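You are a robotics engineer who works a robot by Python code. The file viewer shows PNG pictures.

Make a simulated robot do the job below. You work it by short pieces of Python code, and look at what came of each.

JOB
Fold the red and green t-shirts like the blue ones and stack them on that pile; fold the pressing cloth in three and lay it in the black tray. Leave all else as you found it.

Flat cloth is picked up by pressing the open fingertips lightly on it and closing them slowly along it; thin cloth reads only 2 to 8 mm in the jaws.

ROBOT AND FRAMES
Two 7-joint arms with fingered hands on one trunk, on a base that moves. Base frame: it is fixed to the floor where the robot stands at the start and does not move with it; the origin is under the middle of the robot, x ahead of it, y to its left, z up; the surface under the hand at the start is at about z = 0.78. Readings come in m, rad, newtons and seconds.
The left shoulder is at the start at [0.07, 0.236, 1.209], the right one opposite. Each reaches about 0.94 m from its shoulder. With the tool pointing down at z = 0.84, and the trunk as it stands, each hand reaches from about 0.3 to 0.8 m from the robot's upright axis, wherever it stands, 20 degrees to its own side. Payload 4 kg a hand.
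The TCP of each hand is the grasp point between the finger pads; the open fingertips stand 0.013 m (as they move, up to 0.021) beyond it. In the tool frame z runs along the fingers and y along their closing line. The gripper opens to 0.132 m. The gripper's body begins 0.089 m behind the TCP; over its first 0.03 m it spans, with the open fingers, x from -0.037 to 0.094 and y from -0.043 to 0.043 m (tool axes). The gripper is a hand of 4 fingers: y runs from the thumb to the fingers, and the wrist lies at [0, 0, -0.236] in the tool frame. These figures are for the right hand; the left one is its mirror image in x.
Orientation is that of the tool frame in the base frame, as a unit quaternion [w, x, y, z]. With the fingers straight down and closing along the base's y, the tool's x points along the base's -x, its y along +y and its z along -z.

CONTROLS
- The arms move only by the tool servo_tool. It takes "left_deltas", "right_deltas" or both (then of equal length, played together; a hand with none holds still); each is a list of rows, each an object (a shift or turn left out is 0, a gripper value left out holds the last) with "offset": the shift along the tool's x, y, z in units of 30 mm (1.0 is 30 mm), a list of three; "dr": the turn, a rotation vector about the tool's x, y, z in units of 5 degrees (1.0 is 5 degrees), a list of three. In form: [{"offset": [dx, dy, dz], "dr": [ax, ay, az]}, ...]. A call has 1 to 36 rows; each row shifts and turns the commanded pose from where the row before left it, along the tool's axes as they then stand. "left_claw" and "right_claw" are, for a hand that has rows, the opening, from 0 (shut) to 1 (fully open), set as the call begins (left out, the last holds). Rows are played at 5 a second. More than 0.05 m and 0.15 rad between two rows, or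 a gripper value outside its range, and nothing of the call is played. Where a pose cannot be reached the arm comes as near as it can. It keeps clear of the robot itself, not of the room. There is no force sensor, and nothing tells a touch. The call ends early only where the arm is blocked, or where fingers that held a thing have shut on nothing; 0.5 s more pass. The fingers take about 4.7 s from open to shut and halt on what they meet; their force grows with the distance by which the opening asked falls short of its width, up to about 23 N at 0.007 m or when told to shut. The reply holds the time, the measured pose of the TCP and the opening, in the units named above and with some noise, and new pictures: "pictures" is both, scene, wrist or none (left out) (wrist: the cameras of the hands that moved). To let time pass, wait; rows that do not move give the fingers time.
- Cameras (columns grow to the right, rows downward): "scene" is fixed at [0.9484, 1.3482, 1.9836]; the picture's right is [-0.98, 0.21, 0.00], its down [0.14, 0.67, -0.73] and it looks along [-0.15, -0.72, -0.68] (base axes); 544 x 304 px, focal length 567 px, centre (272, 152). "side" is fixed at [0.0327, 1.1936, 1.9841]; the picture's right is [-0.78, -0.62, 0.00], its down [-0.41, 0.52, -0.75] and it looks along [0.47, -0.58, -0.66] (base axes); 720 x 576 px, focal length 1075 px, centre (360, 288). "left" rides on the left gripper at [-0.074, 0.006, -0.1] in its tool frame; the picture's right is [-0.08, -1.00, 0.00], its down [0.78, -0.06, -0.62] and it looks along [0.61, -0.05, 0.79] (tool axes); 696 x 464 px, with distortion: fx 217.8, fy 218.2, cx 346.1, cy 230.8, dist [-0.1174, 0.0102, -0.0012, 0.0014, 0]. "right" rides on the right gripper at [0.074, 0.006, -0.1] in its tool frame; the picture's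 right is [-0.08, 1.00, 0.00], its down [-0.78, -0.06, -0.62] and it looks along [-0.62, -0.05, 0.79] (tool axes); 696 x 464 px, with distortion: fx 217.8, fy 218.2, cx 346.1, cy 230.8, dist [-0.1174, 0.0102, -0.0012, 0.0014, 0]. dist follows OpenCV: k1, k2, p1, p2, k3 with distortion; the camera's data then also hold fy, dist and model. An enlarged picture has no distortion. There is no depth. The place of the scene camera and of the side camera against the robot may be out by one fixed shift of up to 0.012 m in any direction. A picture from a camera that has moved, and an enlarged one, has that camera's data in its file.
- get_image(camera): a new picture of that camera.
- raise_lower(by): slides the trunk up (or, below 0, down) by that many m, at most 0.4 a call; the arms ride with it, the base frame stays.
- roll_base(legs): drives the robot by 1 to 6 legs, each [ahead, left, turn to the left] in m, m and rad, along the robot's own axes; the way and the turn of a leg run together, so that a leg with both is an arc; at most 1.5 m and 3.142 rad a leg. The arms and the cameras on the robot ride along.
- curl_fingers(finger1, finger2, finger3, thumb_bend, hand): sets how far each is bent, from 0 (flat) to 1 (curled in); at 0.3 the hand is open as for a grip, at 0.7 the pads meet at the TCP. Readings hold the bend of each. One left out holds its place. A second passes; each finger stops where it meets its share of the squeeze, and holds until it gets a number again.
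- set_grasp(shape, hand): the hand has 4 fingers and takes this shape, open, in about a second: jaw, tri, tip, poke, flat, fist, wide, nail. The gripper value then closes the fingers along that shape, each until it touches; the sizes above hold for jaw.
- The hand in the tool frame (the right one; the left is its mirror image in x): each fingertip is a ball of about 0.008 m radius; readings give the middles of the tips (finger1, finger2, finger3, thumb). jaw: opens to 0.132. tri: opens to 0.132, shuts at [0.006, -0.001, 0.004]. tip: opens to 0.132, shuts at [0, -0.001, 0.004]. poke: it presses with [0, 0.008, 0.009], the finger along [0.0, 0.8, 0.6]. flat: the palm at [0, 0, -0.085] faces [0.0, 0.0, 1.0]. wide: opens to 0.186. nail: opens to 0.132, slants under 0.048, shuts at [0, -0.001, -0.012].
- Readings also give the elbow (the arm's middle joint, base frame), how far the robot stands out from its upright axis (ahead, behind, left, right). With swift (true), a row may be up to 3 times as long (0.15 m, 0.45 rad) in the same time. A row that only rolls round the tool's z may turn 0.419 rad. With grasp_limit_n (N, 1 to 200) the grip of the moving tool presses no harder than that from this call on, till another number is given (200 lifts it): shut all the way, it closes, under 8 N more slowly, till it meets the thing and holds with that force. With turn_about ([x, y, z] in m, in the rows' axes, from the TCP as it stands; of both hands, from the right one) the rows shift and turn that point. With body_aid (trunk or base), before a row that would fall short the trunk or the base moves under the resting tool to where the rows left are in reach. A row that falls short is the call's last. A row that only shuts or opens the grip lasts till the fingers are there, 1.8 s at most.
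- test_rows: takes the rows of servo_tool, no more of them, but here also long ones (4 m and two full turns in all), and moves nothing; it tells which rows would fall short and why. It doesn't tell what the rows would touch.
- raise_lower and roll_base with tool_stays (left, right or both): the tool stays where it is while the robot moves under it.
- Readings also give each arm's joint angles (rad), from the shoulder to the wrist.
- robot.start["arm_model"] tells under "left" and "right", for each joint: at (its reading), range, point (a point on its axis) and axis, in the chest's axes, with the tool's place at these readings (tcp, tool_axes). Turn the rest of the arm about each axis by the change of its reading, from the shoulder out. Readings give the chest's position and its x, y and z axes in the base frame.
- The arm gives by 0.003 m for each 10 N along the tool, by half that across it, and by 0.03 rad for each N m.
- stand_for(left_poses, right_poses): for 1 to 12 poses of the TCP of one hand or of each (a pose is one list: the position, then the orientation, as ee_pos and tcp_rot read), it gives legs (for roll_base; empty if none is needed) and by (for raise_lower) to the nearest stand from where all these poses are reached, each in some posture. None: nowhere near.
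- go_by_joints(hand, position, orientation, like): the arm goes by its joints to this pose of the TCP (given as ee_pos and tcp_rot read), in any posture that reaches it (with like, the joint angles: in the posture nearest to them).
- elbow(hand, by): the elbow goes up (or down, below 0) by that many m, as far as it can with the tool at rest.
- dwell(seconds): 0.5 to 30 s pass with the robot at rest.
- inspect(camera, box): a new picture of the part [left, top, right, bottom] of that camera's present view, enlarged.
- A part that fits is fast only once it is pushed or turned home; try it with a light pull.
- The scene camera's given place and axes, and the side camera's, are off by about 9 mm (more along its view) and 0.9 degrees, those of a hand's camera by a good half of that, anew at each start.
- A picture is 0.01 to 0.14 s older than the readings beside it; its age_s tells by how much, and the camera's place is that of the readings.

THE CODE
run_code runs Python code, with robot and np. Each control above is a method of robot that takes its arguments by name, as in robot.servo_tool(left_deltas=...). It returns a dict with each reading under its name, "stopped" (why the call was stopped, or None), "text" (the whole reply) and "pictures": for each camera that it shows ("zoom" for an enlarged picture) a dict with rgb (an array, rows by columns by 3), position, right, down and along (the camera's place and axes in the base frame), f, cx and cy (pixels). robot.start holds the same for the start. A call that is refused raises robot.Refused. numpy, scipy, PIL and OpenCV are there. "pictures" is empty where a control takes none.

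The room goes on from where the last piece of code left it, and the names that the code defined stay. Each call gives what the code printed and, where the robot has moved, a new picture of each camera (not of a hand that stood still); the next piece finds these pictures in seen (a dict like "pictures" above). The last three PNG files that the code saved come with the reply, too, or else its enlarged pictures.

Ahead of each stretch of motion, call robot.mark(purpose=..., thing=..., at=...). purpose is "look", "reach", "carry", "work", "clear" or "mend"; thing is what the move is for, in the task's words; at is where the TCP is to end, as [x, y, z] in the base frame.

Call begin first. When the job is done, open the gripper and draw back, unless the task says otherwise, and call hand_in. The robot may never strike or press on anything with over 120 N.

Request:
begin()

```text
The code runs in /workdir/runs/start0.
clock: 0.0
left_ee_pos: [0.3812, 0.3002, 1.0249]
left_tcp_rot: [0.0, 0.004, 1.0, 0.001]
left_finger_gap: 0.132
left_shape: jaw
left_bend: [0.3, 0.3, 0.3, 0.3]
left_fingertips: [[-0.0231, 0.0747, 0.0048], [-0.0007, 0.0739, 0.0054], [0.0228, 0.0739, 0.0048], [0.0001, -0.0763, 0.0041]]
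left_joint angles: [2.62, 1.011, -2.344, 2.354, -1.346, 0.464, -1.962]
left_elbow: [0.1899, 0.518, 1.3748]
right_ee_pos: [0.4863, -0.0282, 1.0298]
right_tcp_rot: [0.0, 0.001, 1.0, -0.003]
right_finger_gap: 0.132
right_shape: jaw
right_bend: [0.3, 0.3, 0.3, 0.3]
right_fingertips: [[0.0228, 0.0742, 0.005], [0.0, 0.0742, 0.0052], [-0.0234, 0.0743, 0.0054], [-0.001, -0.0746, 0.004]]
right_joint angles: [2.182, 0.236, -1.932, 1.787, -1.244, 0.531, 1.532]
right_elbow: [0.3589, -0.288, 1.398]
trunk travel left (down, up): [-0.689, 0.251]
robot x, y, heading: [0.0017, 0.0004, -0.0]
stands out: [0.53, 0.29, 0.6, 0.35]
chest position: [0.0038, 0.0016, 1.209]
chest axes: [[1.0, 0.0, -0.0031], [0.0, 1.0, -0.0012], [0.0031, 0.0012, 1.0]]
at 0 s; pictures: scene, right, left, side
```

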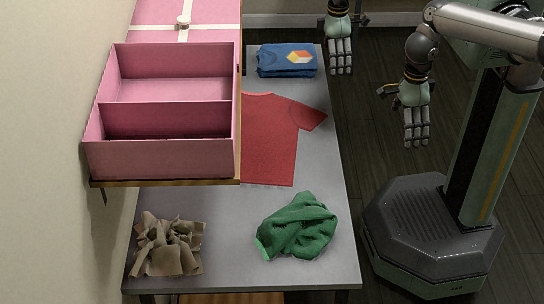

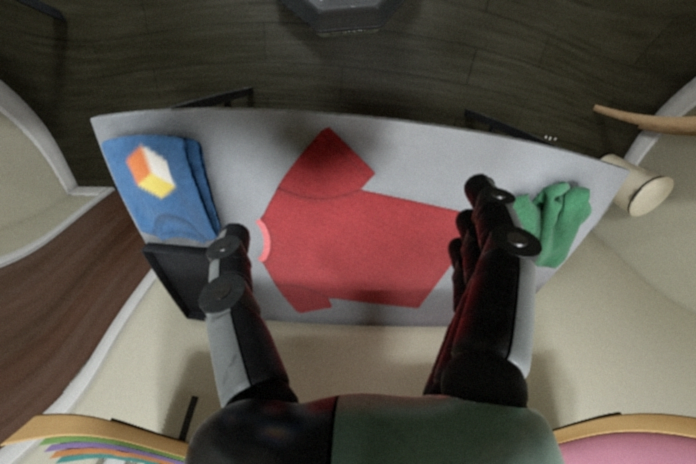

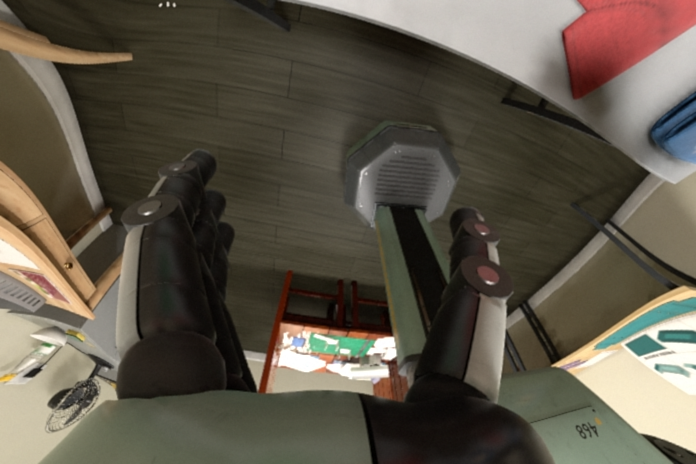

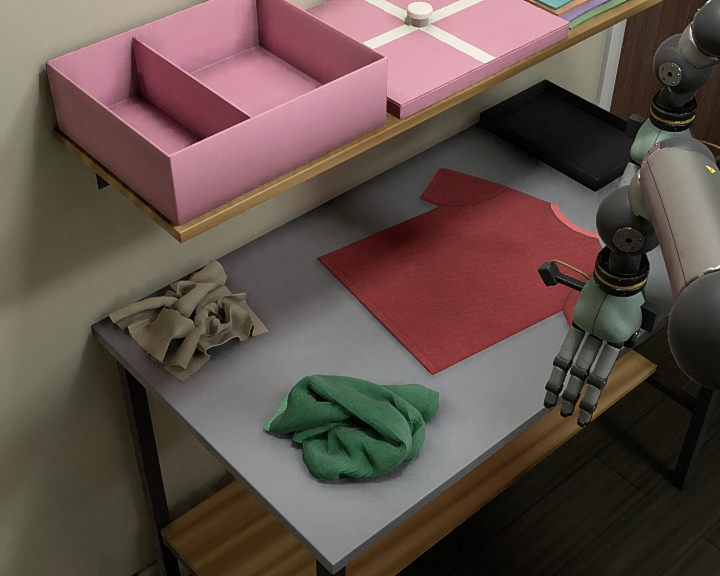

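```python
import numpy as np, cv2, json
from PIL import Image
print(robot.start.keys())
for k,v in robot.start.items():
    if k not in ('pictures','text'): print(k, v)
for c,p in robot.start['pictures'].items():
    print(c, {k:(v if k!='rgb' else v.shape) for k,v in p.items()})
r=robot.inspect(camera='scene', box=[230,30,350,100]); 
r=robot.inspect(camera='right', box=[80,100,280,330]);
r=robot.inspect(camera='side', box=[90,220,450,500]);
```

```text
dict_keys(['stopped', 'text', 'clock', 'left_ee_pos', 'left_tcp_rot', 'left_finger_gap', 'left_shape', 'left_bend', 'left_fingertips', 'left_joint angles', 'left_elbow', 'right_ee_pos', 'right_tcp_rot', 'right_finger_gap', 'right_shape', 'right_bend', 'right_fingertips', 'right_joint angles', 'right_elbow', 'trunk travel left (down, up)', 'robot x, y, heading', 'stands out', 'chest position', 'chest axes', 'pictures', 'arm_model'])
stopped None
clock 0.0
left_ee_pos [0.3812, 0.3002, 1.0249]
left_tcp_rot [0.0, 0.004, 1.0, 0.001]
left_finger_gap 0.132
left_shape jaw
left_bend [0.3, 0.3, 0.3, 0.3]
left_fingertips [[-0.0231, 0.0747, 0.0048], [-0.0007, 0.0739, 0.0054], [0.0228, 0.0739, 0.0048], [0.0001, -0.0763, 0.0041]]
left_joint angles [2.62, 1.011, -2.344, 2.354, -1.346, 0.464, -1.962]
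left_elbow [0.1899, 0.518, 1.3748]
right_ee_pos [0.4863, -0.0282, 1.0298]
right_tcp_rot [0.0, 0.001, 1.0, -0.003]
right_finger_gap 0.132
right_shape jaw
right_bend [0.3, 0.3, 0.3, 0.3]
right_fingertips [[0.0228, 0.0742, 0.005], [0.0, 0.0742, 0.0052], [-0.0234, 0.0743, 0.0054], [-0.001, -0.0746, 0.004]]
right_joint angles [2.182, 0.236, -1.932, 1.787, -1.244, 0.531, 1.532]
right_elbow [0.3589, -0.288, 1.398]
trunk travel left (down, up) [-0.689, 0.251]
robot x, y, heading [0.0017, 0.0004, -0.0]
stands out [0.53, 0.29, 0.6, 0.35]
chest position [0.0038, 0.0016, 1.209]
chest axes [[1.0, 0.0, -0.0031], [0.0, 1.0, -0.0012], [0.0031, 0.0012, 1.0]]
arm_model {'left': {'at': [2.61974, 1.01089, -2.34468, 2.3541, -1.34617, 0.46426, -1.96192], 'range': [[-1.15192, 2.96706], [-0.40143, 2.56563], [-2.56563, 2.56563], [0.03491, 2.51327], [-1.46608, 1.46608], [-2.00713, 2.00713], [-3.00197, 3.00197]], 'point': [[0.0663, 0.1608, 0.0007], [0.0663, 0.234, 0.0008], [0.0937, 0.3223, 0.0489], [0.1862, 0.5162, 0.167], [0.3402, 0.2838, 0.1254], [0.3733, 0.2971, 0.0555], [0.3736, 0.2973, 0.0005]], 'axis': [[0.0, -1.0, -0.0012], [-0.8684, -0.0006, 0.4958], [-0.2633, -0.8467, -0.4623], [0.3275, 0.3723, -0.8684], [-0.8269, -0.3317, -0.4541], [-0.3727, 0.928, 0.0007], [-0.0063, -0.0033, 1.0]], 'slides': [False, False, False, False, False, False, False], 'tcp': [0.3748, 0.2979, -0.1808], 'tool_axes': [[-0.9999, 0.0093, -0.0062], [0.0092, 1.0, 0.0034], [0.0063, 0.0033, -1.0]]}, 'right': {'at': [2.18201, 0.23579, -1.93278, 1.78669, -1.24407, 0.5311, 1.53188], 'range': [[-1.15192, 2.96706], [-0.40143, 2.56563], [-2.56563, 2.56563], [0.03491, 2.51327], [-1.46608, 1.46608], [-2.00713, 2.00713], [-3.00197, 3.00197]], 'point': [[0.0663, -0.1637, 0.0003], [0.0663, -0.237, 0.0002], [0.1491, -0.2614, 0.0586],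 [0.3543, -0.2898, 0.1897], [0.4382, -0.0279, 0.1277], [0.4784, -0.0298, 0.0603], [0.4788, -0.03, 0.0053]], 'axis': [[0.0, -1.0, -0.0012], [0.5763, 0.001, -0.8172], [0.7946, -0.2343, 0.5601], [-0.4714, 0.3433, 0.8124], [0.8581, -0.034, 0.5123], [0.0415, 0.9991, -0.0032], [0.0067, -0.0035, -1.0]], 'slides': [False, False, False, False, False, False, False], 'tcp': [0.48, -0.0306, -0.1761], 'tool_axes': [[-1.0, 0.0026, -0.0067], [0.0026, 1.0, -0.0035], [0.0067, -0.0035, -1.0]]}}
scene {'position': array([0.9484, 1.3482, 1.9836]), 'right': array([-0.9783,  0.2073,  0.    ]), 'down': array([ 0.1414,  0.6671, -0.7314]), 'along': array([-0.1516, -0.7155, -0.6819]), 'f': 567.3, 'cx': 272.0, 'cy': 152.0, 'age_s': 0.104, 'rgb': (304, 544, 3)}
right {'position': array([ 0.4119, -0.0214,  1.1297]), 'right': array([ 0.0792,  0.9969, -0.0057]), 'down': array([ 0.7842, -0.0587,  0.6177]), 'along': array([ 0.6155, -0.0534, -0.7864]), 'f': 217.8, 'cx': 346.1, 'cy': 230.8, 'fy': 218.2, 'dist': array([-0.1174,  0.0102, -0.0012,  0.0014,  0.    ]), 'model': 'radial', 'age_s': 0.104, 'rgb': (464, 696, 3)}
left {'position': array([0.4548, 0.306 , 1.1242]), 'right': array([ 6.900e-02, -9.976e-01, -9.000e-04]), 'down': array([-0.7856, -0.0549,  0.6162]), 'along': array([-0.6148, -0.0419, -0.7876]), 'f': 217.8, 'cx': 346.1, 'cy': 230.8, 'fy': 218.2, 'dist': array([-0.1174,  0.0102, -0.0012,  0.0014,  0.    ]), 'model': 'radial', 'age_s': 0.084, 'rgb': (464, 696, 3)}
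side {'position': array([0.0327, 1.1936, 1.9841]), 'right': array([-0.7813, -0.6241,  0.    ]), 'down': array([-0.4145,  0.5189, -0.7476]), 'along': array([ 0.4666, -0.5841, -0.6642]), 'f': 1074.8, 'cx': 360.0, 'cy': 288.0, 'age_s': 0.111, 'rgb': (576, 720, 3)}
at 0 s; pictures: 002_zoom.png, 003_zoom.png, 004_zoom.png
```

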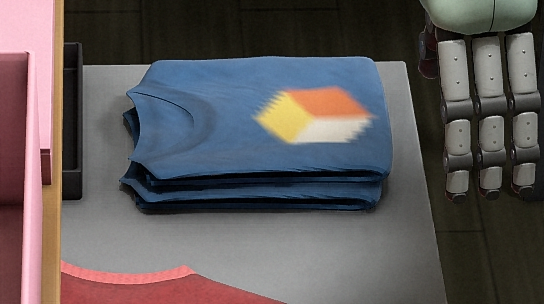

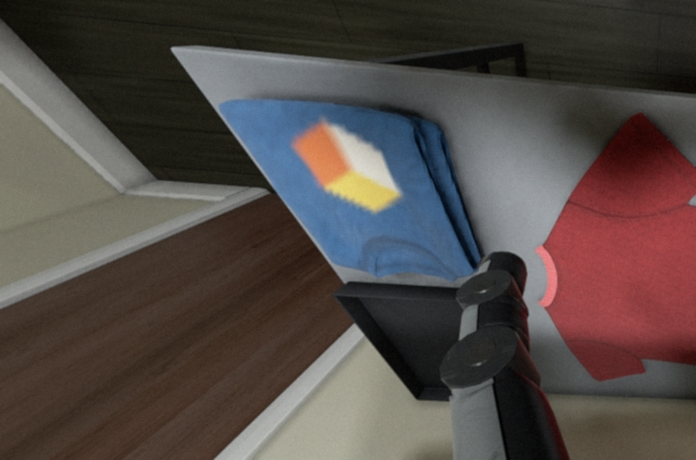

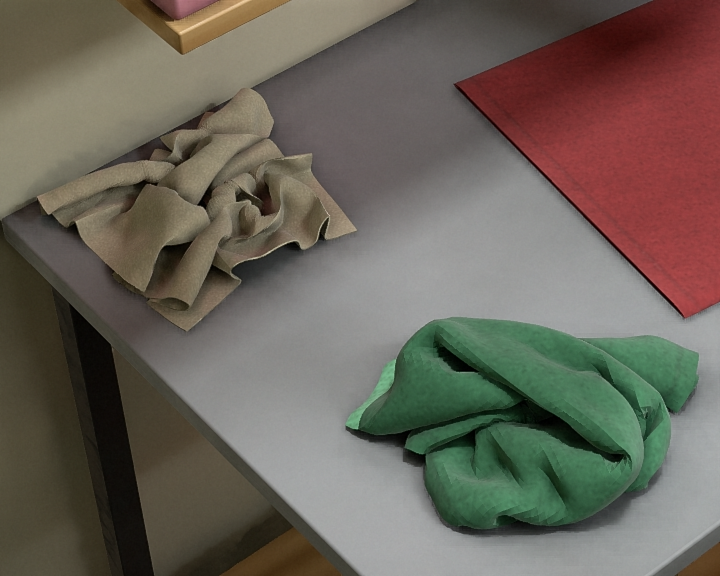

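```python
from scipy.spatial.transform import Rotation as Rot
import os
def camR(p): return np.array([p['right'],p['down'],p['along']],float)
def camK(p): return np.array([[p['f'],0,p['cx']],[0,p.get('fy',p['f']),p['cy']],[0,0,1.]])
def camD(p): return np.array(p['dist'],float) if p.get('dist') is not None else np.zeros(5)
def proj(p,X):
    X=np.atleast_2d(np.array(X,float)); c=(X-np.array(p['position']))@camR(p).T
    x=c[:,0]/c[:,2]; y=c[:,1]/c[:,2]; k1,k2,p1,p2,k3=camD(p)
    r2=x*x+y*y; rad=1+k1*r2+k2*r2**2+k3*r2**3
    xd=x*rad+2*p1*x*y+p2*(r2+2*x*x); yd=y*rad+p1*(r2+2*y*y)+2*p2*x*y
    uv=np.stack([p['f']*xd+p['cx'],p.get('fy',p['f'])*yd+p['cy']],1)
    uv[(c[:,2]<=0.01)|(r2>9)]=-1e4
    return uv
def ray(p,u,v):
    n=cv2.undistortPointsIter(np.array([[[u,v]]],float),camK(p),camD(p),None,None,(cv2.TERM_CRITERIA_COUNT|cv2.TERM_CRITERIA_EPS,200,1e-10))[0,0]
    d=camR(p).T@np.array([n[0],n[1],1.]); return np.array(p['position'],float),d/np.linalg.norm(d)
def bp(p,u,v,z=0.78):
    o,d=ray(p,u,v); return o+d*(z-o[2])/d[2]
def tri(obs):
    A=np.zeros((3,3));b=np.zeros(3);rs=[]
    for p,u,v in obs:
        o,d=ray(p,u,v);M=np.eye(3)-np.outer(d,d);A+=M;b+=M@o;rs.append((o,M))
    X=np.linalg.solve(A,b); return X,[np.linalg.norm(M@(X-o)) for o,M in rs]
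def ortho(p,z=0.78,xr=(0.35,1.3),yr=(-0.85,0.75),res=0.0015,grid=True,step=0.1):
    # picture: up=+x, left=+y
    xs=np.arange(xr[1],xr[0],-res); ys=np.arange(yr[1],yr[0],-res)
    Y,X=np.meshgrid(ys,xs); P=np.stack([X.ravel(),Y.ravel(),np.full(X.size,z)],1)
    uv=proj(p,P).astype(np.float32)
    im=cv2.remap(np.ascontiguousarray(p['rgb']),uv[:,0].reshape(X.shape),uv[:,1].reshape(X.shape),cv2.INTER_CUBIC)
    if grid:
        ov=im.copy()
        for x in np.arange(np.ceil(xr[0]/step)*step,xr[1],step):
            r=int(round((xr[1]-x)/res)); cv2.line(ov,(0,r),(im.shape[1],r),(255,255,0),1)
        for y in np.arange(np.ceil(yr[0]/step)*step,yr[1],step):
            c=int(round((yr[1]-y)/res)); cv2.line(ov,(c,0),(c,im.shape[0]),(255,255,0),1)
        im=cv2.addWeighted(im,0.75,ov,0.25,0)
        for x in np.arange(np.ceil(xr[0]/step)*step,xr[1],step):
            r=int(round((xr[1]-x)/res)); cv2.putText(im,'%.2f'%x,(2,r-2),0,0.4,(255,255,0),1)
        for y in np.arange(np.ceil(yr[0]/step)*step,yr[1],step):
            c=int(round((yr[1]-y)/res)); cv2.putText(im,'%.2f'%y,(c+2,12),0,0.4,(255,255,0),1)
    return im
def save(im,name): Image.fromarray(im).save(name)
S0=robot.start['pictures']
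for c in ['scene','side','right']:
    save(ortho(S0[c]),f'o_{c}.png')
```

```text
at 0 s; pictures: o_scene.png, o_side.png, o_right.png
```

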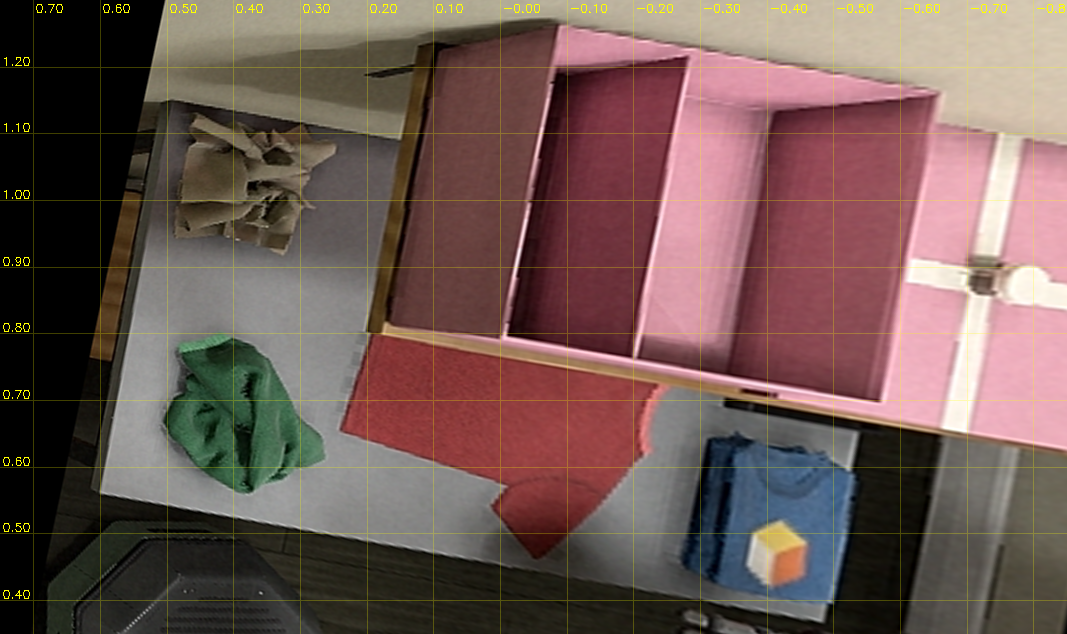

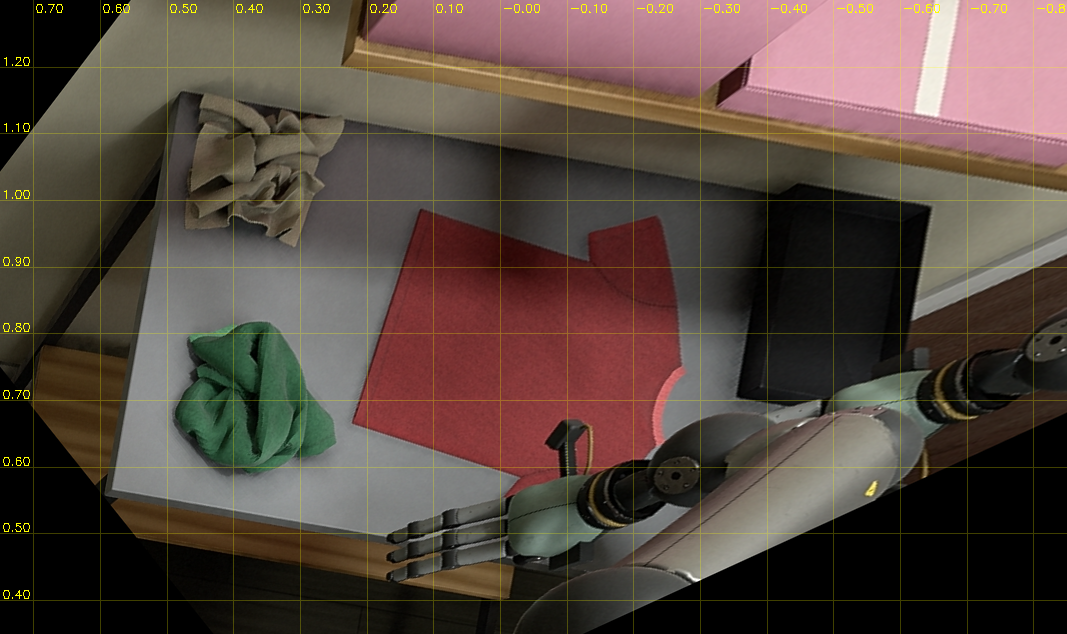

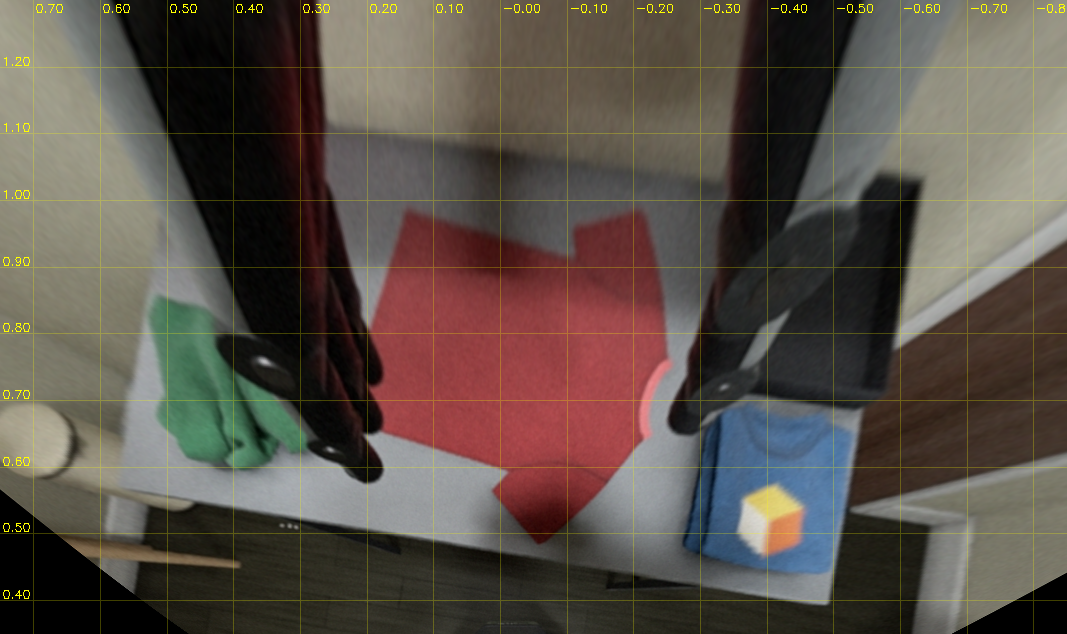

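```python
def zoom(cam,box):
    r=robot.inspect(camera=cam,box=[int(b) for b in box]); return r['pictures']['zoom']
z1=zoom('scene',[248,38,328,84])
z2=zoom('scene',[225,180,365,270])
z3=zoom('scene',[110,200,240,290])
print({k:(v if k!='rgb' else v.shape) for k,v in z1.items()})
```

```text
{'position': array([0.9484, 1.3482, 1.9836]), 'right': array([-0.9783,  0.2073,  0.    ]), 'down': array([ 0.1414,  0.6671, -0.7314]), 'along': array([-0.1516, -0.7155, -0.6819]), 'f': 3748.9, 'cx': 166.3, 'cy': 753.4, 'age_s': 0.104, 'rgb': (304, 544, 3)}
at 0 s; pictures: 005_zoom.png, 006_zoom.png, 007_zoom.png
```

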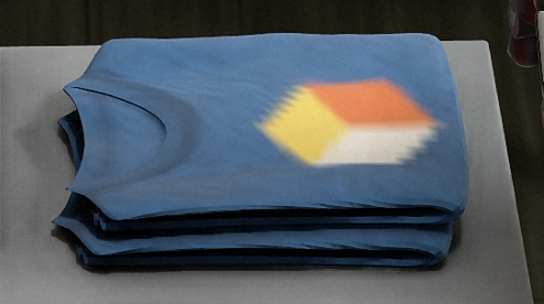

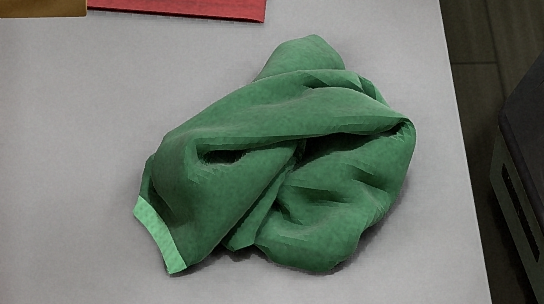

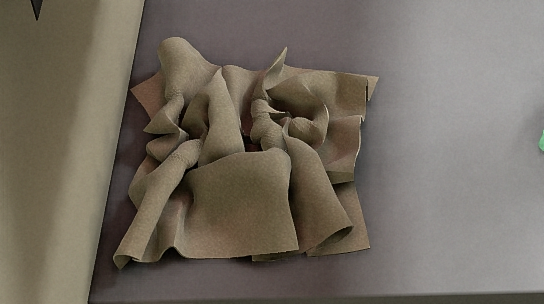

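```python
z4=zoom('side',[250,350,450,500])
z5=zoom('side',[95,245,285,395])
z6=zoom('side',[400,60,660,268])
```

```text
at 0 s; pictures: 008_zoom.png, 009_zoom.png, 010_zoom.png
```

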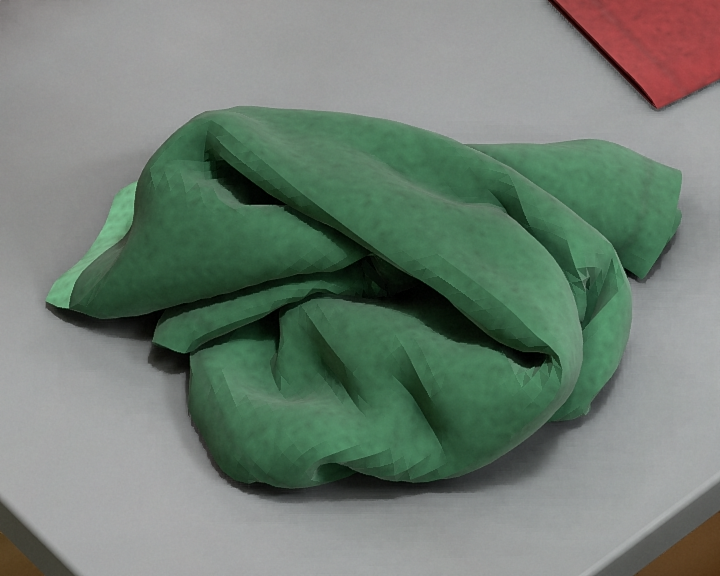

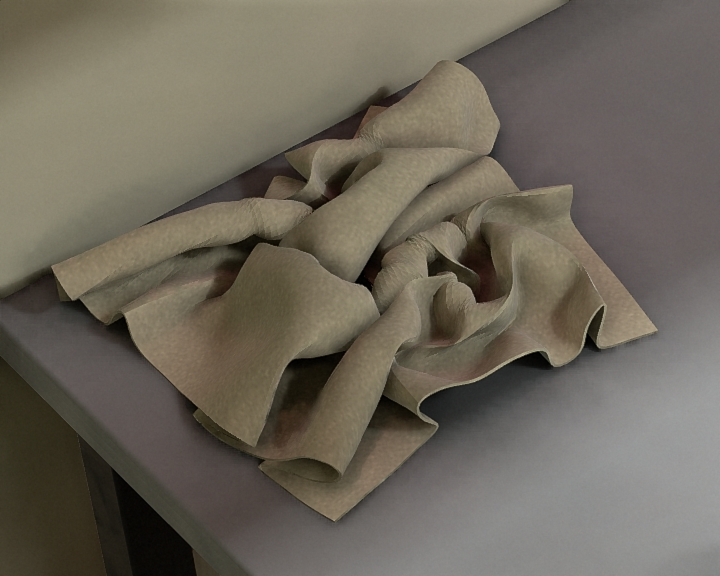

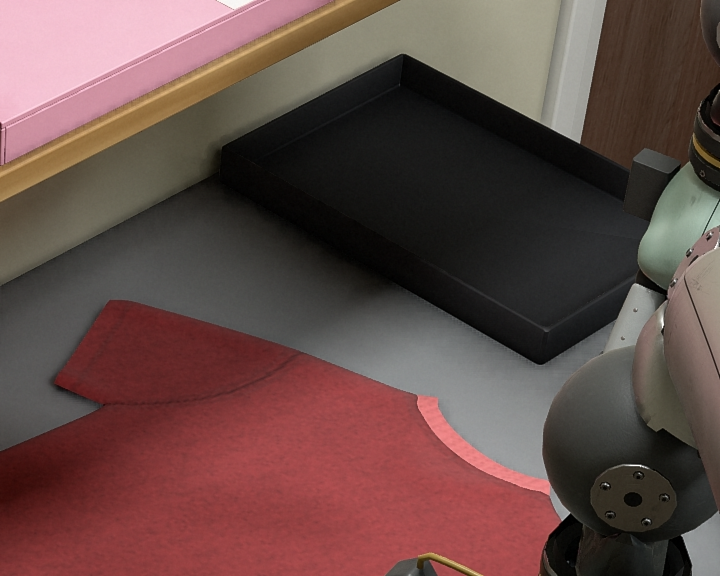

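```python
SZ={'scene':(544,304),'side':(720,576),'left':(696,464),'right':(696,464)}
def mosaic(cam,box=None,k=3):
    # sharp picture of a fixed camera, k times enlarged, as one pinhole picture
    W,H=SZ[cam]; base=S0[cam]
    if box is None: box=[0,0,W,H]
    l,t,r_,b=box; ow,oh=int((r_-l)*k),int((b-t)*k)
    out=np.zeros((oh,ow,3),np.uint8)
    f=base['f']*k; cx=(base['cx']-l)*k; cy=(base['cy']-t)*k
    tw,th=int(W/k),int(H/k)
    for y0 in range(t,b,th-4):
        for x0 in range(l,r_,tw-4):
            xx=min(x0,W-tw); yy=min(y0,H-th)
            z=zoom(cam,[xx,yy,xx+tw,yy+th]); s=f/z['f']
            M=np.array([[s,0,cx-s*z['cx']],[0,s,cy-s*z['cy']]])
            w=cv2.warpAffine(np.ascontiguousarray(z['rgb']),M,(ow,oh),flags=cv2.INTER_CUBIC)
            m=np.zeros(z['rgb'].shape[:2],np.uint8); m[2:-2,2:-2]=255
            m=cv2.warpAffine(m,M,(ow,oh),flags=cv2.INTER_NEAREST)>0
            out[m]=w[m]
    p={kk:base[kk] for kk in ('position','right','down','along')}
    p.update(rgb=out,f=f,cx=cx,cy=cy,cam=cam); return p
M_scene=mosaic('scene',[60,0,460,304],3); M_side=mosaic('side',None,2)
save(M_scene['rgb'],'m_scene.png'); save(M_side['rgb'],'m_side.png')
save(cv2.resize(S0['right']['rgb'],None,fx=2,fy=2,interpolation=cv2.INTER_CUBIC),'m_right.png')
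```

```text
at 0 s; pictures: m_scene.png, m_side.png, m_right.png
```

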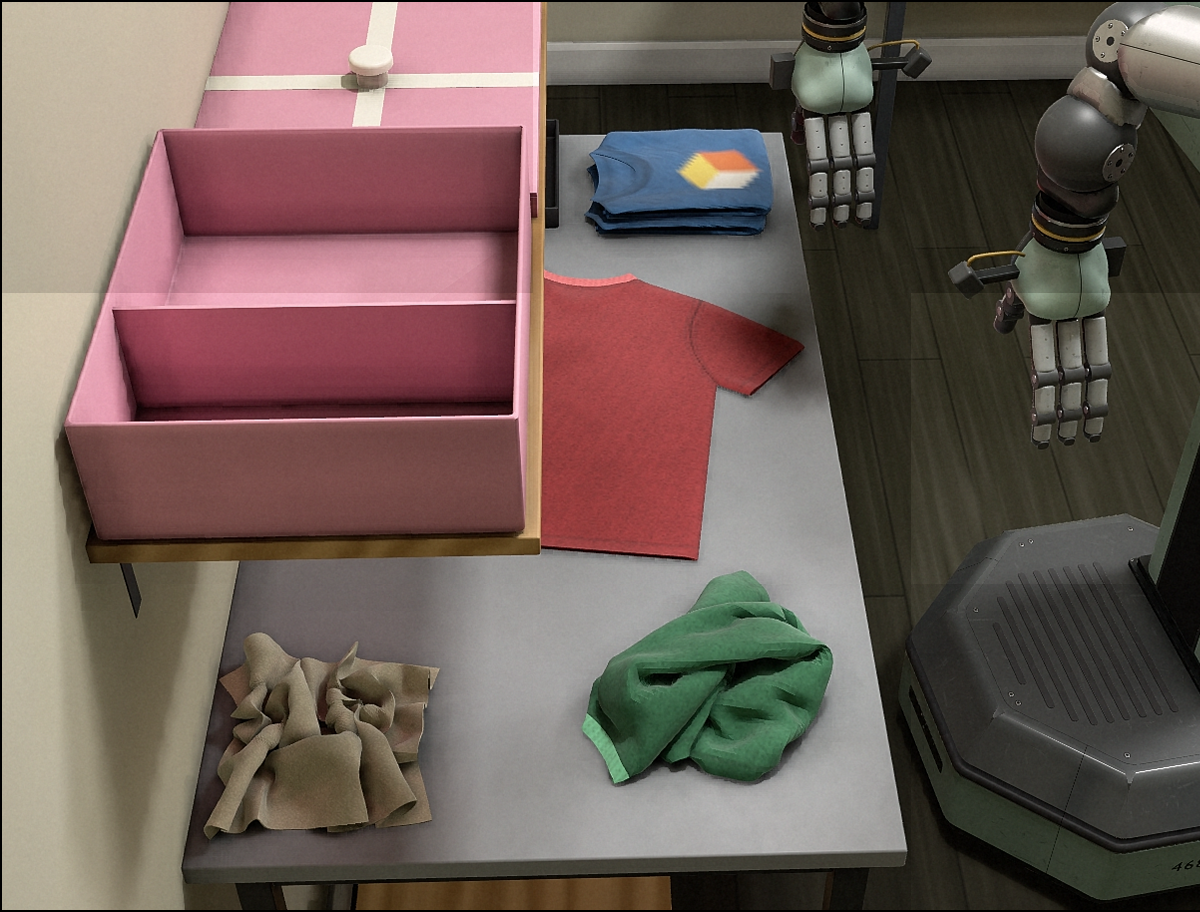

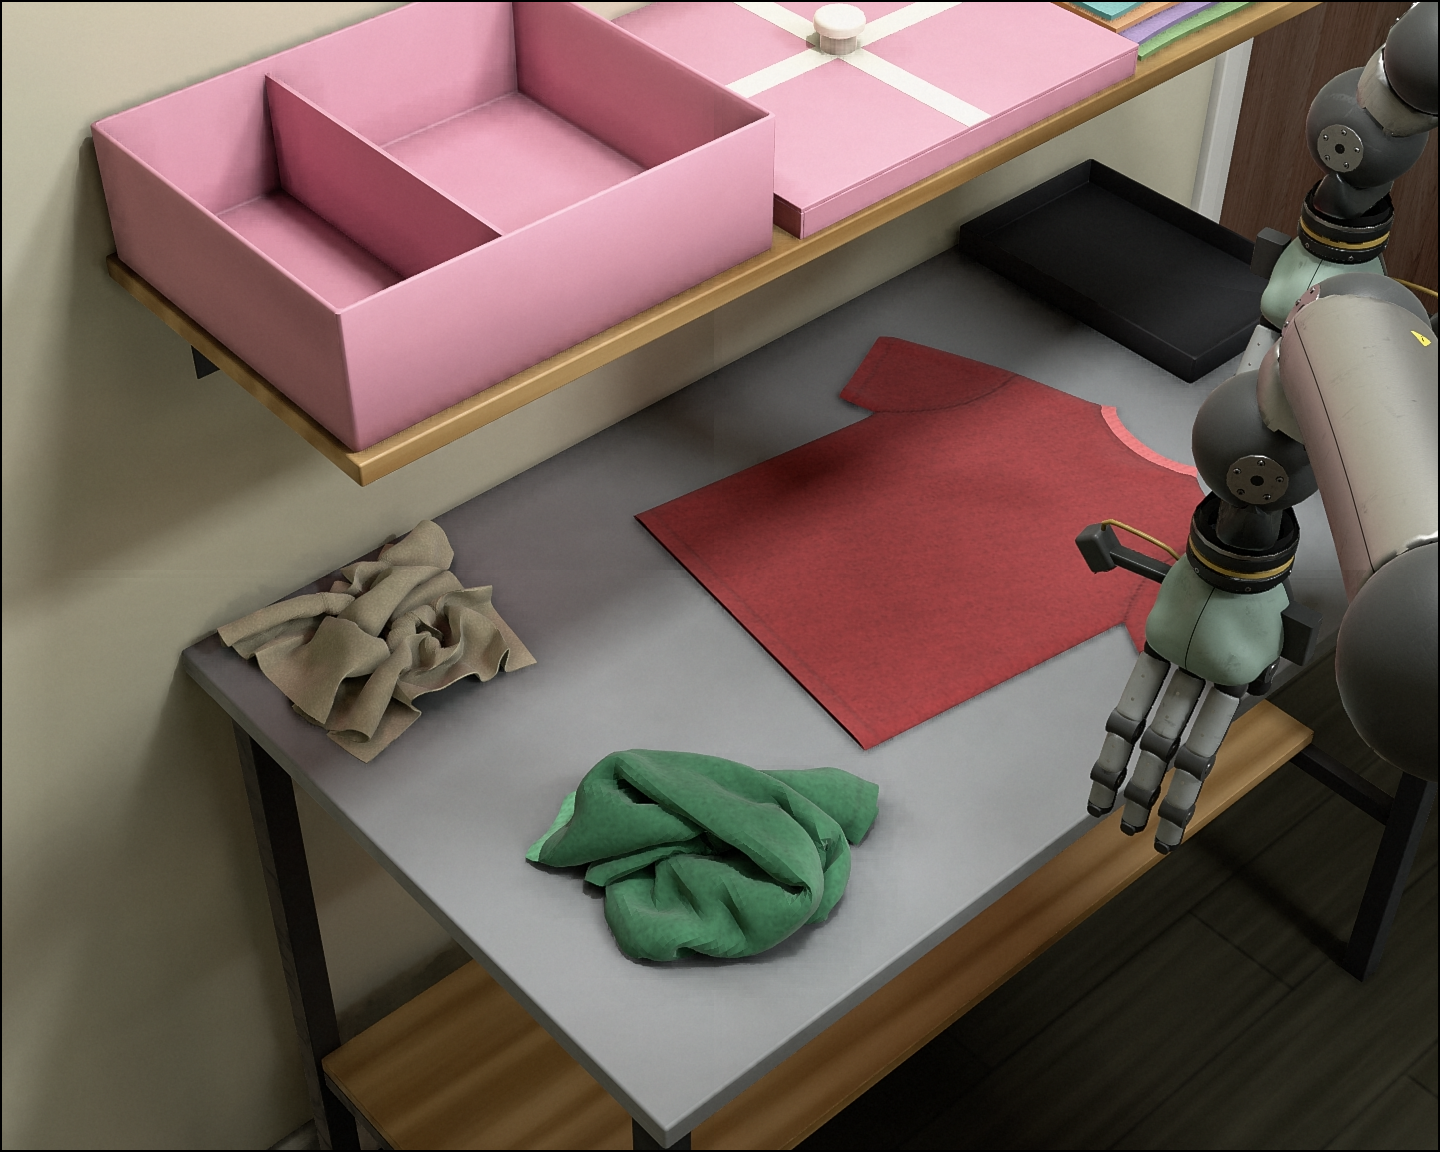

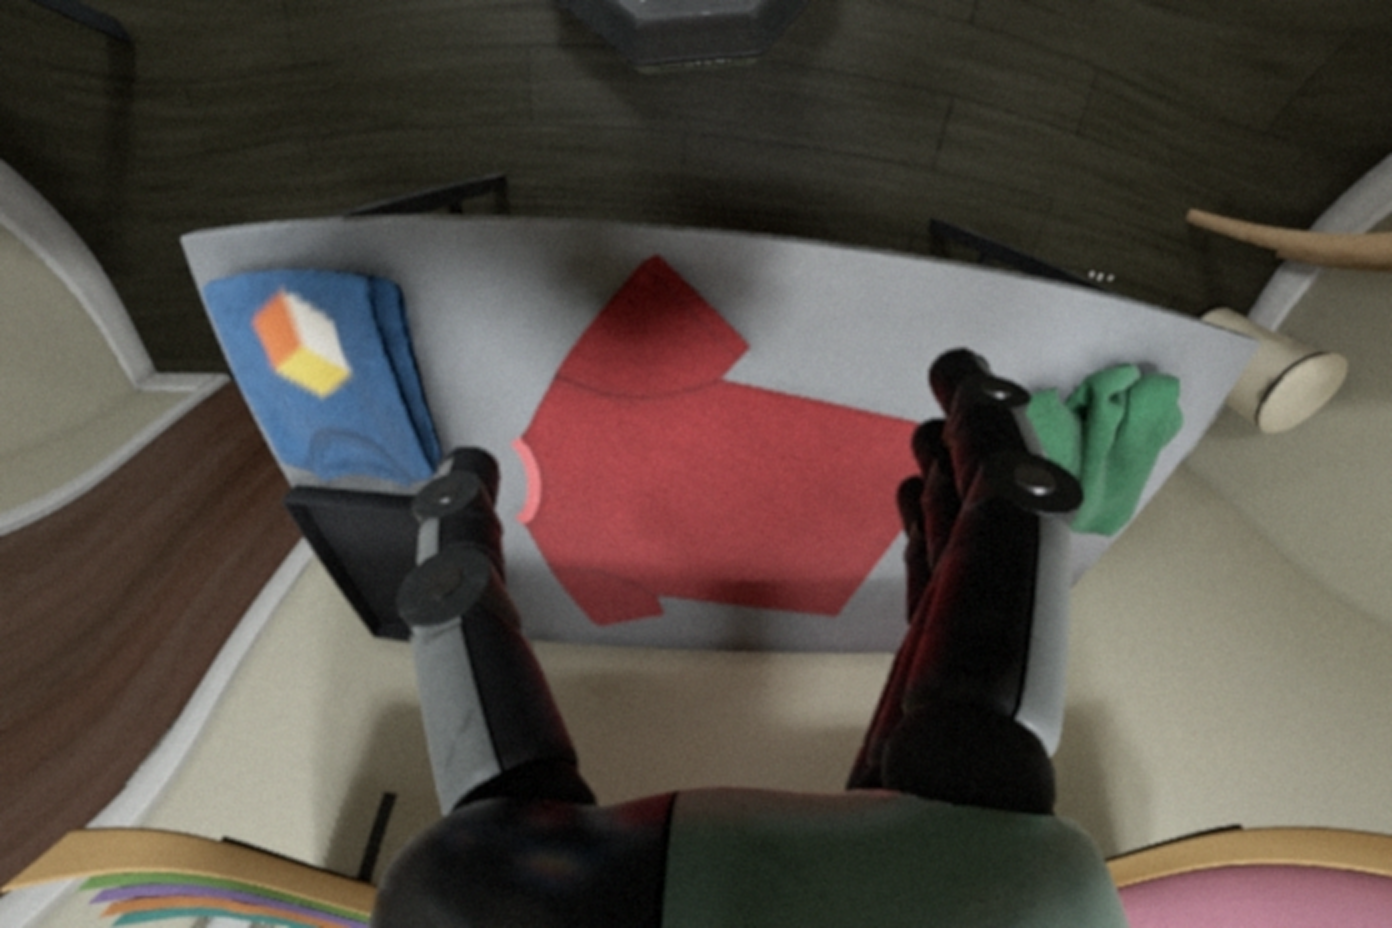

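```python
from scipy.optimize import least_squares
def q2R(q): return Rot.from_quat([q[1],q[2],q[3],q[0]]).as_matrix()
def R2q(R):
    q=Rot.from_matrix(R).as_quat(); return [float(q[3]),float(q[0]),float(q[1]),float(q[2])]
def tips(r,h): return np.array(r[h+'_ee_pos'])+np.array(r[h+'_fingertips'])@q2R(r[h+'_tcp_rot']).T
TL=tips(robot.start,'left'); TR=tips(robot.start,'right'); print(TL,TR)
h2=lambda u,v:((u+.5)/2-.5,(v+.5)/2-.5)
OBS={'scene':dict(tNL=(906,851),tFL=(184,868),tNR=(781,133),hemN=(698,559),slN=(804,347),slN2=(751,396),apN=(717,387),colN=(633,274),shF=(540,538),shFb=(540,554),shB=(87,543),pbFL=(518,418),pbBL=(66,425),pbFR=(523,127),cR=(439,668),cL=(431,821),gc=(617,783),trNL=(558,227),L0=(1042,439),L1=(1067,437),L2=(1093,434),R2=(819,219),R1=(841,218),R0=(863,216)),
'side':dict(tNL=(667,1134),tFL=(182,652),hemN=(866,749),hemF=(635,516),apN=(1125,625),slF=(880,337),slF2=(839,396),apF=(872,412),colF=(1102,405),shF=(360,467),shFb=(362,486),shB=(107,257),pbFL=(340,313),pbBL=(93,125),pbFR=(773,115),cR=(536,662),cL=(367,762),gc=(526,858),L0=(1100,804),L1=(1133,822),L2=(1167,841),trNL=(1190,382),trFRt=(1090,160)),
'right':{k:h2(*v) for k,v in dict(tNR=(182,238),tNL=(1260,341),slN=(658,255),slN2=(749,347),apN=(724,380),colN=(514,440),colF=(519,521),slF=(598,625),slF2=(663,613),apF=(659,596),hemF=(837,615),trFRt=(376,636)).items()}}
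CAMS={'scene':M_scene,'side':M_side,'right':S0['right']}
def corr(p,d):
    q=dict(p); R=Rot.from_rotvec(d[3:6]).as_matrix()
    q['position']=np.array(p['position'])+d[:3]
    for k in ('right','down','along'): q[k]=R@np.array(p[k])
    return q
known={'L0':TL[0],'L1':TL[1],'L2':TL[2],'R0':TR[0],'R1':TR[1],'R2':TR[2]}
names=sorted({k for o in OBS.values() for k in o if k not in known})
X0=np.array([tri([(CAMS[c],*OBS[c][n]) for c in OBS if n in OBS[c]])[0] for n in names])
onT={'tNL':0,'tFL':0,'tNR':0,'cR':0.002,'cL':0.002,'trNL':0,**{k:0.004 for k in ['hemN','hemF','slN','slN2','apN','slF','slF2','apF','colN','colF']}}
def res(x):
    d={c:x[6*i:6*i+6] for i,c in enumerate(OBS)}; zt=x[18]; off={'L':x[19:22],'R':x[22:25]}; P=dict(zip(names,x[25:].reshape(-1,3)))
    r=[]
    for c in OBS:
        p=corr(CAMS[c],d[c]); s={'scene':1.5,'side':1.5,'right':0.7}[c]
        for n,uv in OBS[c].items():
            X=known[n]+off[n[0]] if n in known else P[n]
            r+=list((proj(p,X)[0]-uv)/(s*(2 if n in known else 1)))
        sp,sr=(0.005,0.005) if c=='right' else (0.009,0.010)
        r+=list(d[c][:3]/sp)+list(d[c][3:]/sr)
    for n,h in onT.items(): r.append((P[n][2]-zt-h)/0.0015)
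    r+=list(off['L']/0.002)+list(off['R']/0.002); r.append((zt-0.78)/0.01)
    return np.array(r)
sol=least_squares(res,np.r_[np.zeros(18),0.78,np.zeros(6),X0.ravel()],loss='soft_l1')
x=sol.x; np.set_printoptions(precision=4,suppress=True,linewidth=150)
print('rms',np.sqrt(np.mean(sol.fun**2)),'zt',x[18],x[19:25]); print(x[:18].reshape(3,6))
PT=dict(zip(names,x[25:].reshape(-1,3)))
for n in names: print(n,PT[n])
DC={c:x[6*i:6*i+6] for i,c in enumerate(OBS)}
print(np.linalg.norm(PT['tNL']-PT['tNR']),np.linalg.norm(PT['tNL']-PT['tFL']))
e=PT['tNL']-PT['tNR']; print(np.degrees(np.arctan2(-e[0],e[1]))); e=PT['tFL']-PT['tNL']; print(np.degrees(np.arctan2(e[1],e[0])))
```

```text
[[0.40489689 0.37472226 1.02024922]
 [0.38249121 0.37410269 1.0196478 ]
 [0.35899196 0.37428948 1.02024799]
 [0.38048965 0.22391159 1.02064741]] [[ 0.46364841  0.04601412  1.02435476]
 [ 0.48644837  0.04596732  1.0241549 ]
 [ 0.50984852  0.04601931  1.02395444]
 [ 0.48715078 -0.10282451  1.02624767]]
rms 0.4931078718691274 zt 0.7774985234454169 [ 0.0006  0.001  -0.0014 -0.0003 -0.0007  0.0011]
[[ 0.0022 -0.0053  0.0018  0.0039  0.0061  0.0148]
 [ 0.0075  0.0021 -0.0043  0.0009  0.0073  0.0072]
 [-0.0071 -0.0008  0.0026  0.0072  0.0013  0.0028]]
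apF [ 0.9094 -0.1069  0.7812]
apN [ 0.5864 -0.0078  0.7811]
cL [0.951  0.4896 0.7795]
cR [0.9261 0.3267 0.7796]
colF [ 0.7527 -0.2521  0.7805]
colN [ 0.6377 -0.2204  0.7813]
gc [0.7903 0.4847 0.7834]
hemF [0.9791 0.1442 0.7824]
hemN [0.6641 0.2387 0.7817]
pbBL [1.1479 0.48   1.2521]
pbFL [0.8629 0.5278 1.2537]
pbFR [0.8094 0.1851 1.2524]
shB [1.1558 0.4856 1.1494]
shF [0.8531 0.5363 1.1488]
shFb [0.8537 0.5364 1.1334]
slF [ 0.9731 -0.2068  0.7816]
slF2 [ 0.9473 -0.1064  0.7818]
slN [ 0.4774 -0.054   0.7818]
slN2 [0.557  0.0147 0.782 ]
tFL [1.1553 0.4972 0.7776]
tNL [0.565  0.5933 0.7759]
tNR [ 0.3893 -0.4893  0.7774]
trFRt [ 0.967  -0.5688  0.8092]
trNL [ 0.7095 -0.3355  0.7779]
1.0967232355786831 0.5981268693370401
-9.214995966679815
-9.241031001497356
at 0 s; pictures: none, as the robot has not moved
```

```python
TH=np.radians(-9.23); EU=np.array([np.cos(TH),np.sin(TH),0]); EV=np.array([-np.sin(TH),np.cos(TH),0]); EZ=np.array([0,0,1.])
ZT=0.7775; O=(PT['tNL']+PT['tNR'])/2; O[2]=ZT; RT=np.stack([EU,EV,EZ],1)
def T2B(p): return O+np.array(p,float)@RT.T
def B2T(p): return (np.array(p,float)-O)@RT
for n in names: print(n,B2T(PT[n]))
def fix(p,cam): return corr(p,DC[cam]) if cam in ('scene','side') else p
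def orthoT(p,h=0.004,ur=(-0.08,0.65),vr=(-0.6,0.6),res=0.001,step=0.05,grid=True):
    us=np.arange(ur[1],ur[0],-res); vs=np.arange(vr[1],vr[0],-res)
    V,U=np.meshgrid(vs,us); P=T2B(np.stack([U.ravel(),V.ravel(),np.full(U.size,h)],1))
    uv=proj(p,P).astype(np.float32)
    im=cv2.remap(np.ascontiguousarray(p['rgb']),uv[:,0].reshape(U.shape),uv[:,1].reshape(U.shape),cv2.INTER_CUBIC)
    if grid:
        ov=im.copy(); U_=np.arange(np.ceil(ur[0]/step)*step,ur[1],step); V_=np.arange(np.ceil(vr[0]/step)*step,vr[1],step)
        for u in U_: r=int(round((ur[1]-u)/res)); cv2.line(ov,(0,r),(im.shape[1],r),(255,255,0),1)
        for v in V_: c=int(round((vr[1]-v)/res)); cv2.line(ov,(c,0),(c,im.shape[0]),(255,255,0),1)
        im=cv2.addWeighted(im,0.8,ov,0.2,0)
        for u in U_: r=int(round((ur[1]-u)/res)); cv2.putText(im,'%.2f'%u,(2,r-2),0,0.38,(255,255,0),1)
        for v in V_: c=int(round((vr[1]-v)/res)); cv2.putText(im,'%.2f'%v,(c+2,12),0,0.38,(255,255,0),1)
    return im
Pr=corr(S0['right'],DC['right']); Ps=fix(M_scene,'scene'); Pd=fix(M_side,'side')
for a,b in [((678,170),(325,397)),((762,169),(283,288)),((700,152),(273,368)),((741,188),(333,322))]:
    X,e=tri([(Ps,*a),(Pr,*h2(*b))]); print(B2T(X),e)
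kw=dict(ur=(-0.03,0.35),vr=(-0.6,-0.25),res=0.0006)
save(np.hstack([orthoT(fix(z1,'scene'),0.04,**kw),orthoT(Pr,0.04,**kw)]),'a.png')
save(orthoT(Pd),'b.png')
save(orthoT(Pr),'c.png')
print(robot.test_rows(right_deltas=[{'offset':[-10,0,7]}]))
```

```text
apF [ 0.4522 -0.0875  0.0037]
apN [ 0.1175 -0.0415  0.0036]
cL [0.3975 0.5079 0.002 ]
cR [0.399  0.3431 0.0021]
colF [ 0.3208 -0.2559  0.003 ]
colN [ 0.2022 -0.2431  0.0038]
gc [0.2397 0.4773 0.0059]
hemF [0.4806 0.1715 0.0049]
hemN [0.1546 0.2143 0.0042]
pbBL [0.5934 0.53   0.4746]
pbFL [0.3044 0.5315 0.4762]
pbFR [0.3066 0.1846 0.4749]
shB [0.6004 0.5369 0.3719]
shF [0.2935 0.5384 0.3713]
shFb [0.294  0.5386 0.3559]
slF [ 0.5311 -0.1759  0.0041]
slF2 [ 0.4895 -0.081   0.0043]
slN [ 0.0173 -0.1046  0.0043]
slN2 [ 0.0848 -0.024   0.0045]
tFL [0.598  0.5482 0.0001]
tNL [-0.0001  0.5484 -0.0016]
tNR [ 0.0001 -0.5484 -0.0001]
trFRt [ 0.5831 -0.5342  0.0317]
trNL [ 0.2915 -0.3453  0.0004]
[ 0.1425 -0.405   0.0383] [np.float64(0.0016080652288025577), np.float64(0.0016080652288025692)]
[ 0.0401 -0.4007  0.042 ] [np.float64(0.0008793607182046762), np.float64(0.000879360718204914)]
[ 0.1135 -0.4492  0.0371] [np.float64(0.00025798795553792325), np.float64(0.0002579879555378351)]
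[ 0.0689 -0.364   0.0402] [np.float64(0.0003556455075890301), np.float64(0.0003556455075891701)]
{'stopped': None, 'text': 'right hand would fall short: row 1 (row 1: joint 3 at its end (1 is at the shoulder); short by 0.108 m and 0.0 rad; no clear posture reaches the last pose from here; it does with the base 0.1 m ahead and 0.0 to the left and the trunk moved by -0.15; it does with the tool turned by [0.0, -0.524, 0.0] rad about the base axes; with body_aid the robot looks for a place from which the rows are in reach)\nright fingertips at the last pose, as now bent (base frame): [[0.763, 0.043, 0.816], [0.786, 0.043, 0.816], [0.809, 0.043, 0.816], [0.785, -0.106, 0.817]]', 'right hand would fall short': 'row 1 (row 1: joint 3 at its end (1 is at the shoulder); short by 0.108 m and 0.0 rad; no clear posture reaches the last pose from here; it does with the base 0.1 m ahead and 0.0 to the left and the trunk moved by -0.15; it does with the tool turned by [0.0, -0.524, 0.0] rad about the base axes; with body_aid the robot looks for a place from which the rows are in reach)', 'right fingertips at the last pose, as now bent (base frame)': [[0.763, 0.043, 0.816], [0.786, 0.043, 0.816], [0.809, 0.043, 0.816], [0.785, -0.106, 0.817]], 'pictures': {}}
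at 0 s; pictures: scene, side, a.png, b.png, c.png
```

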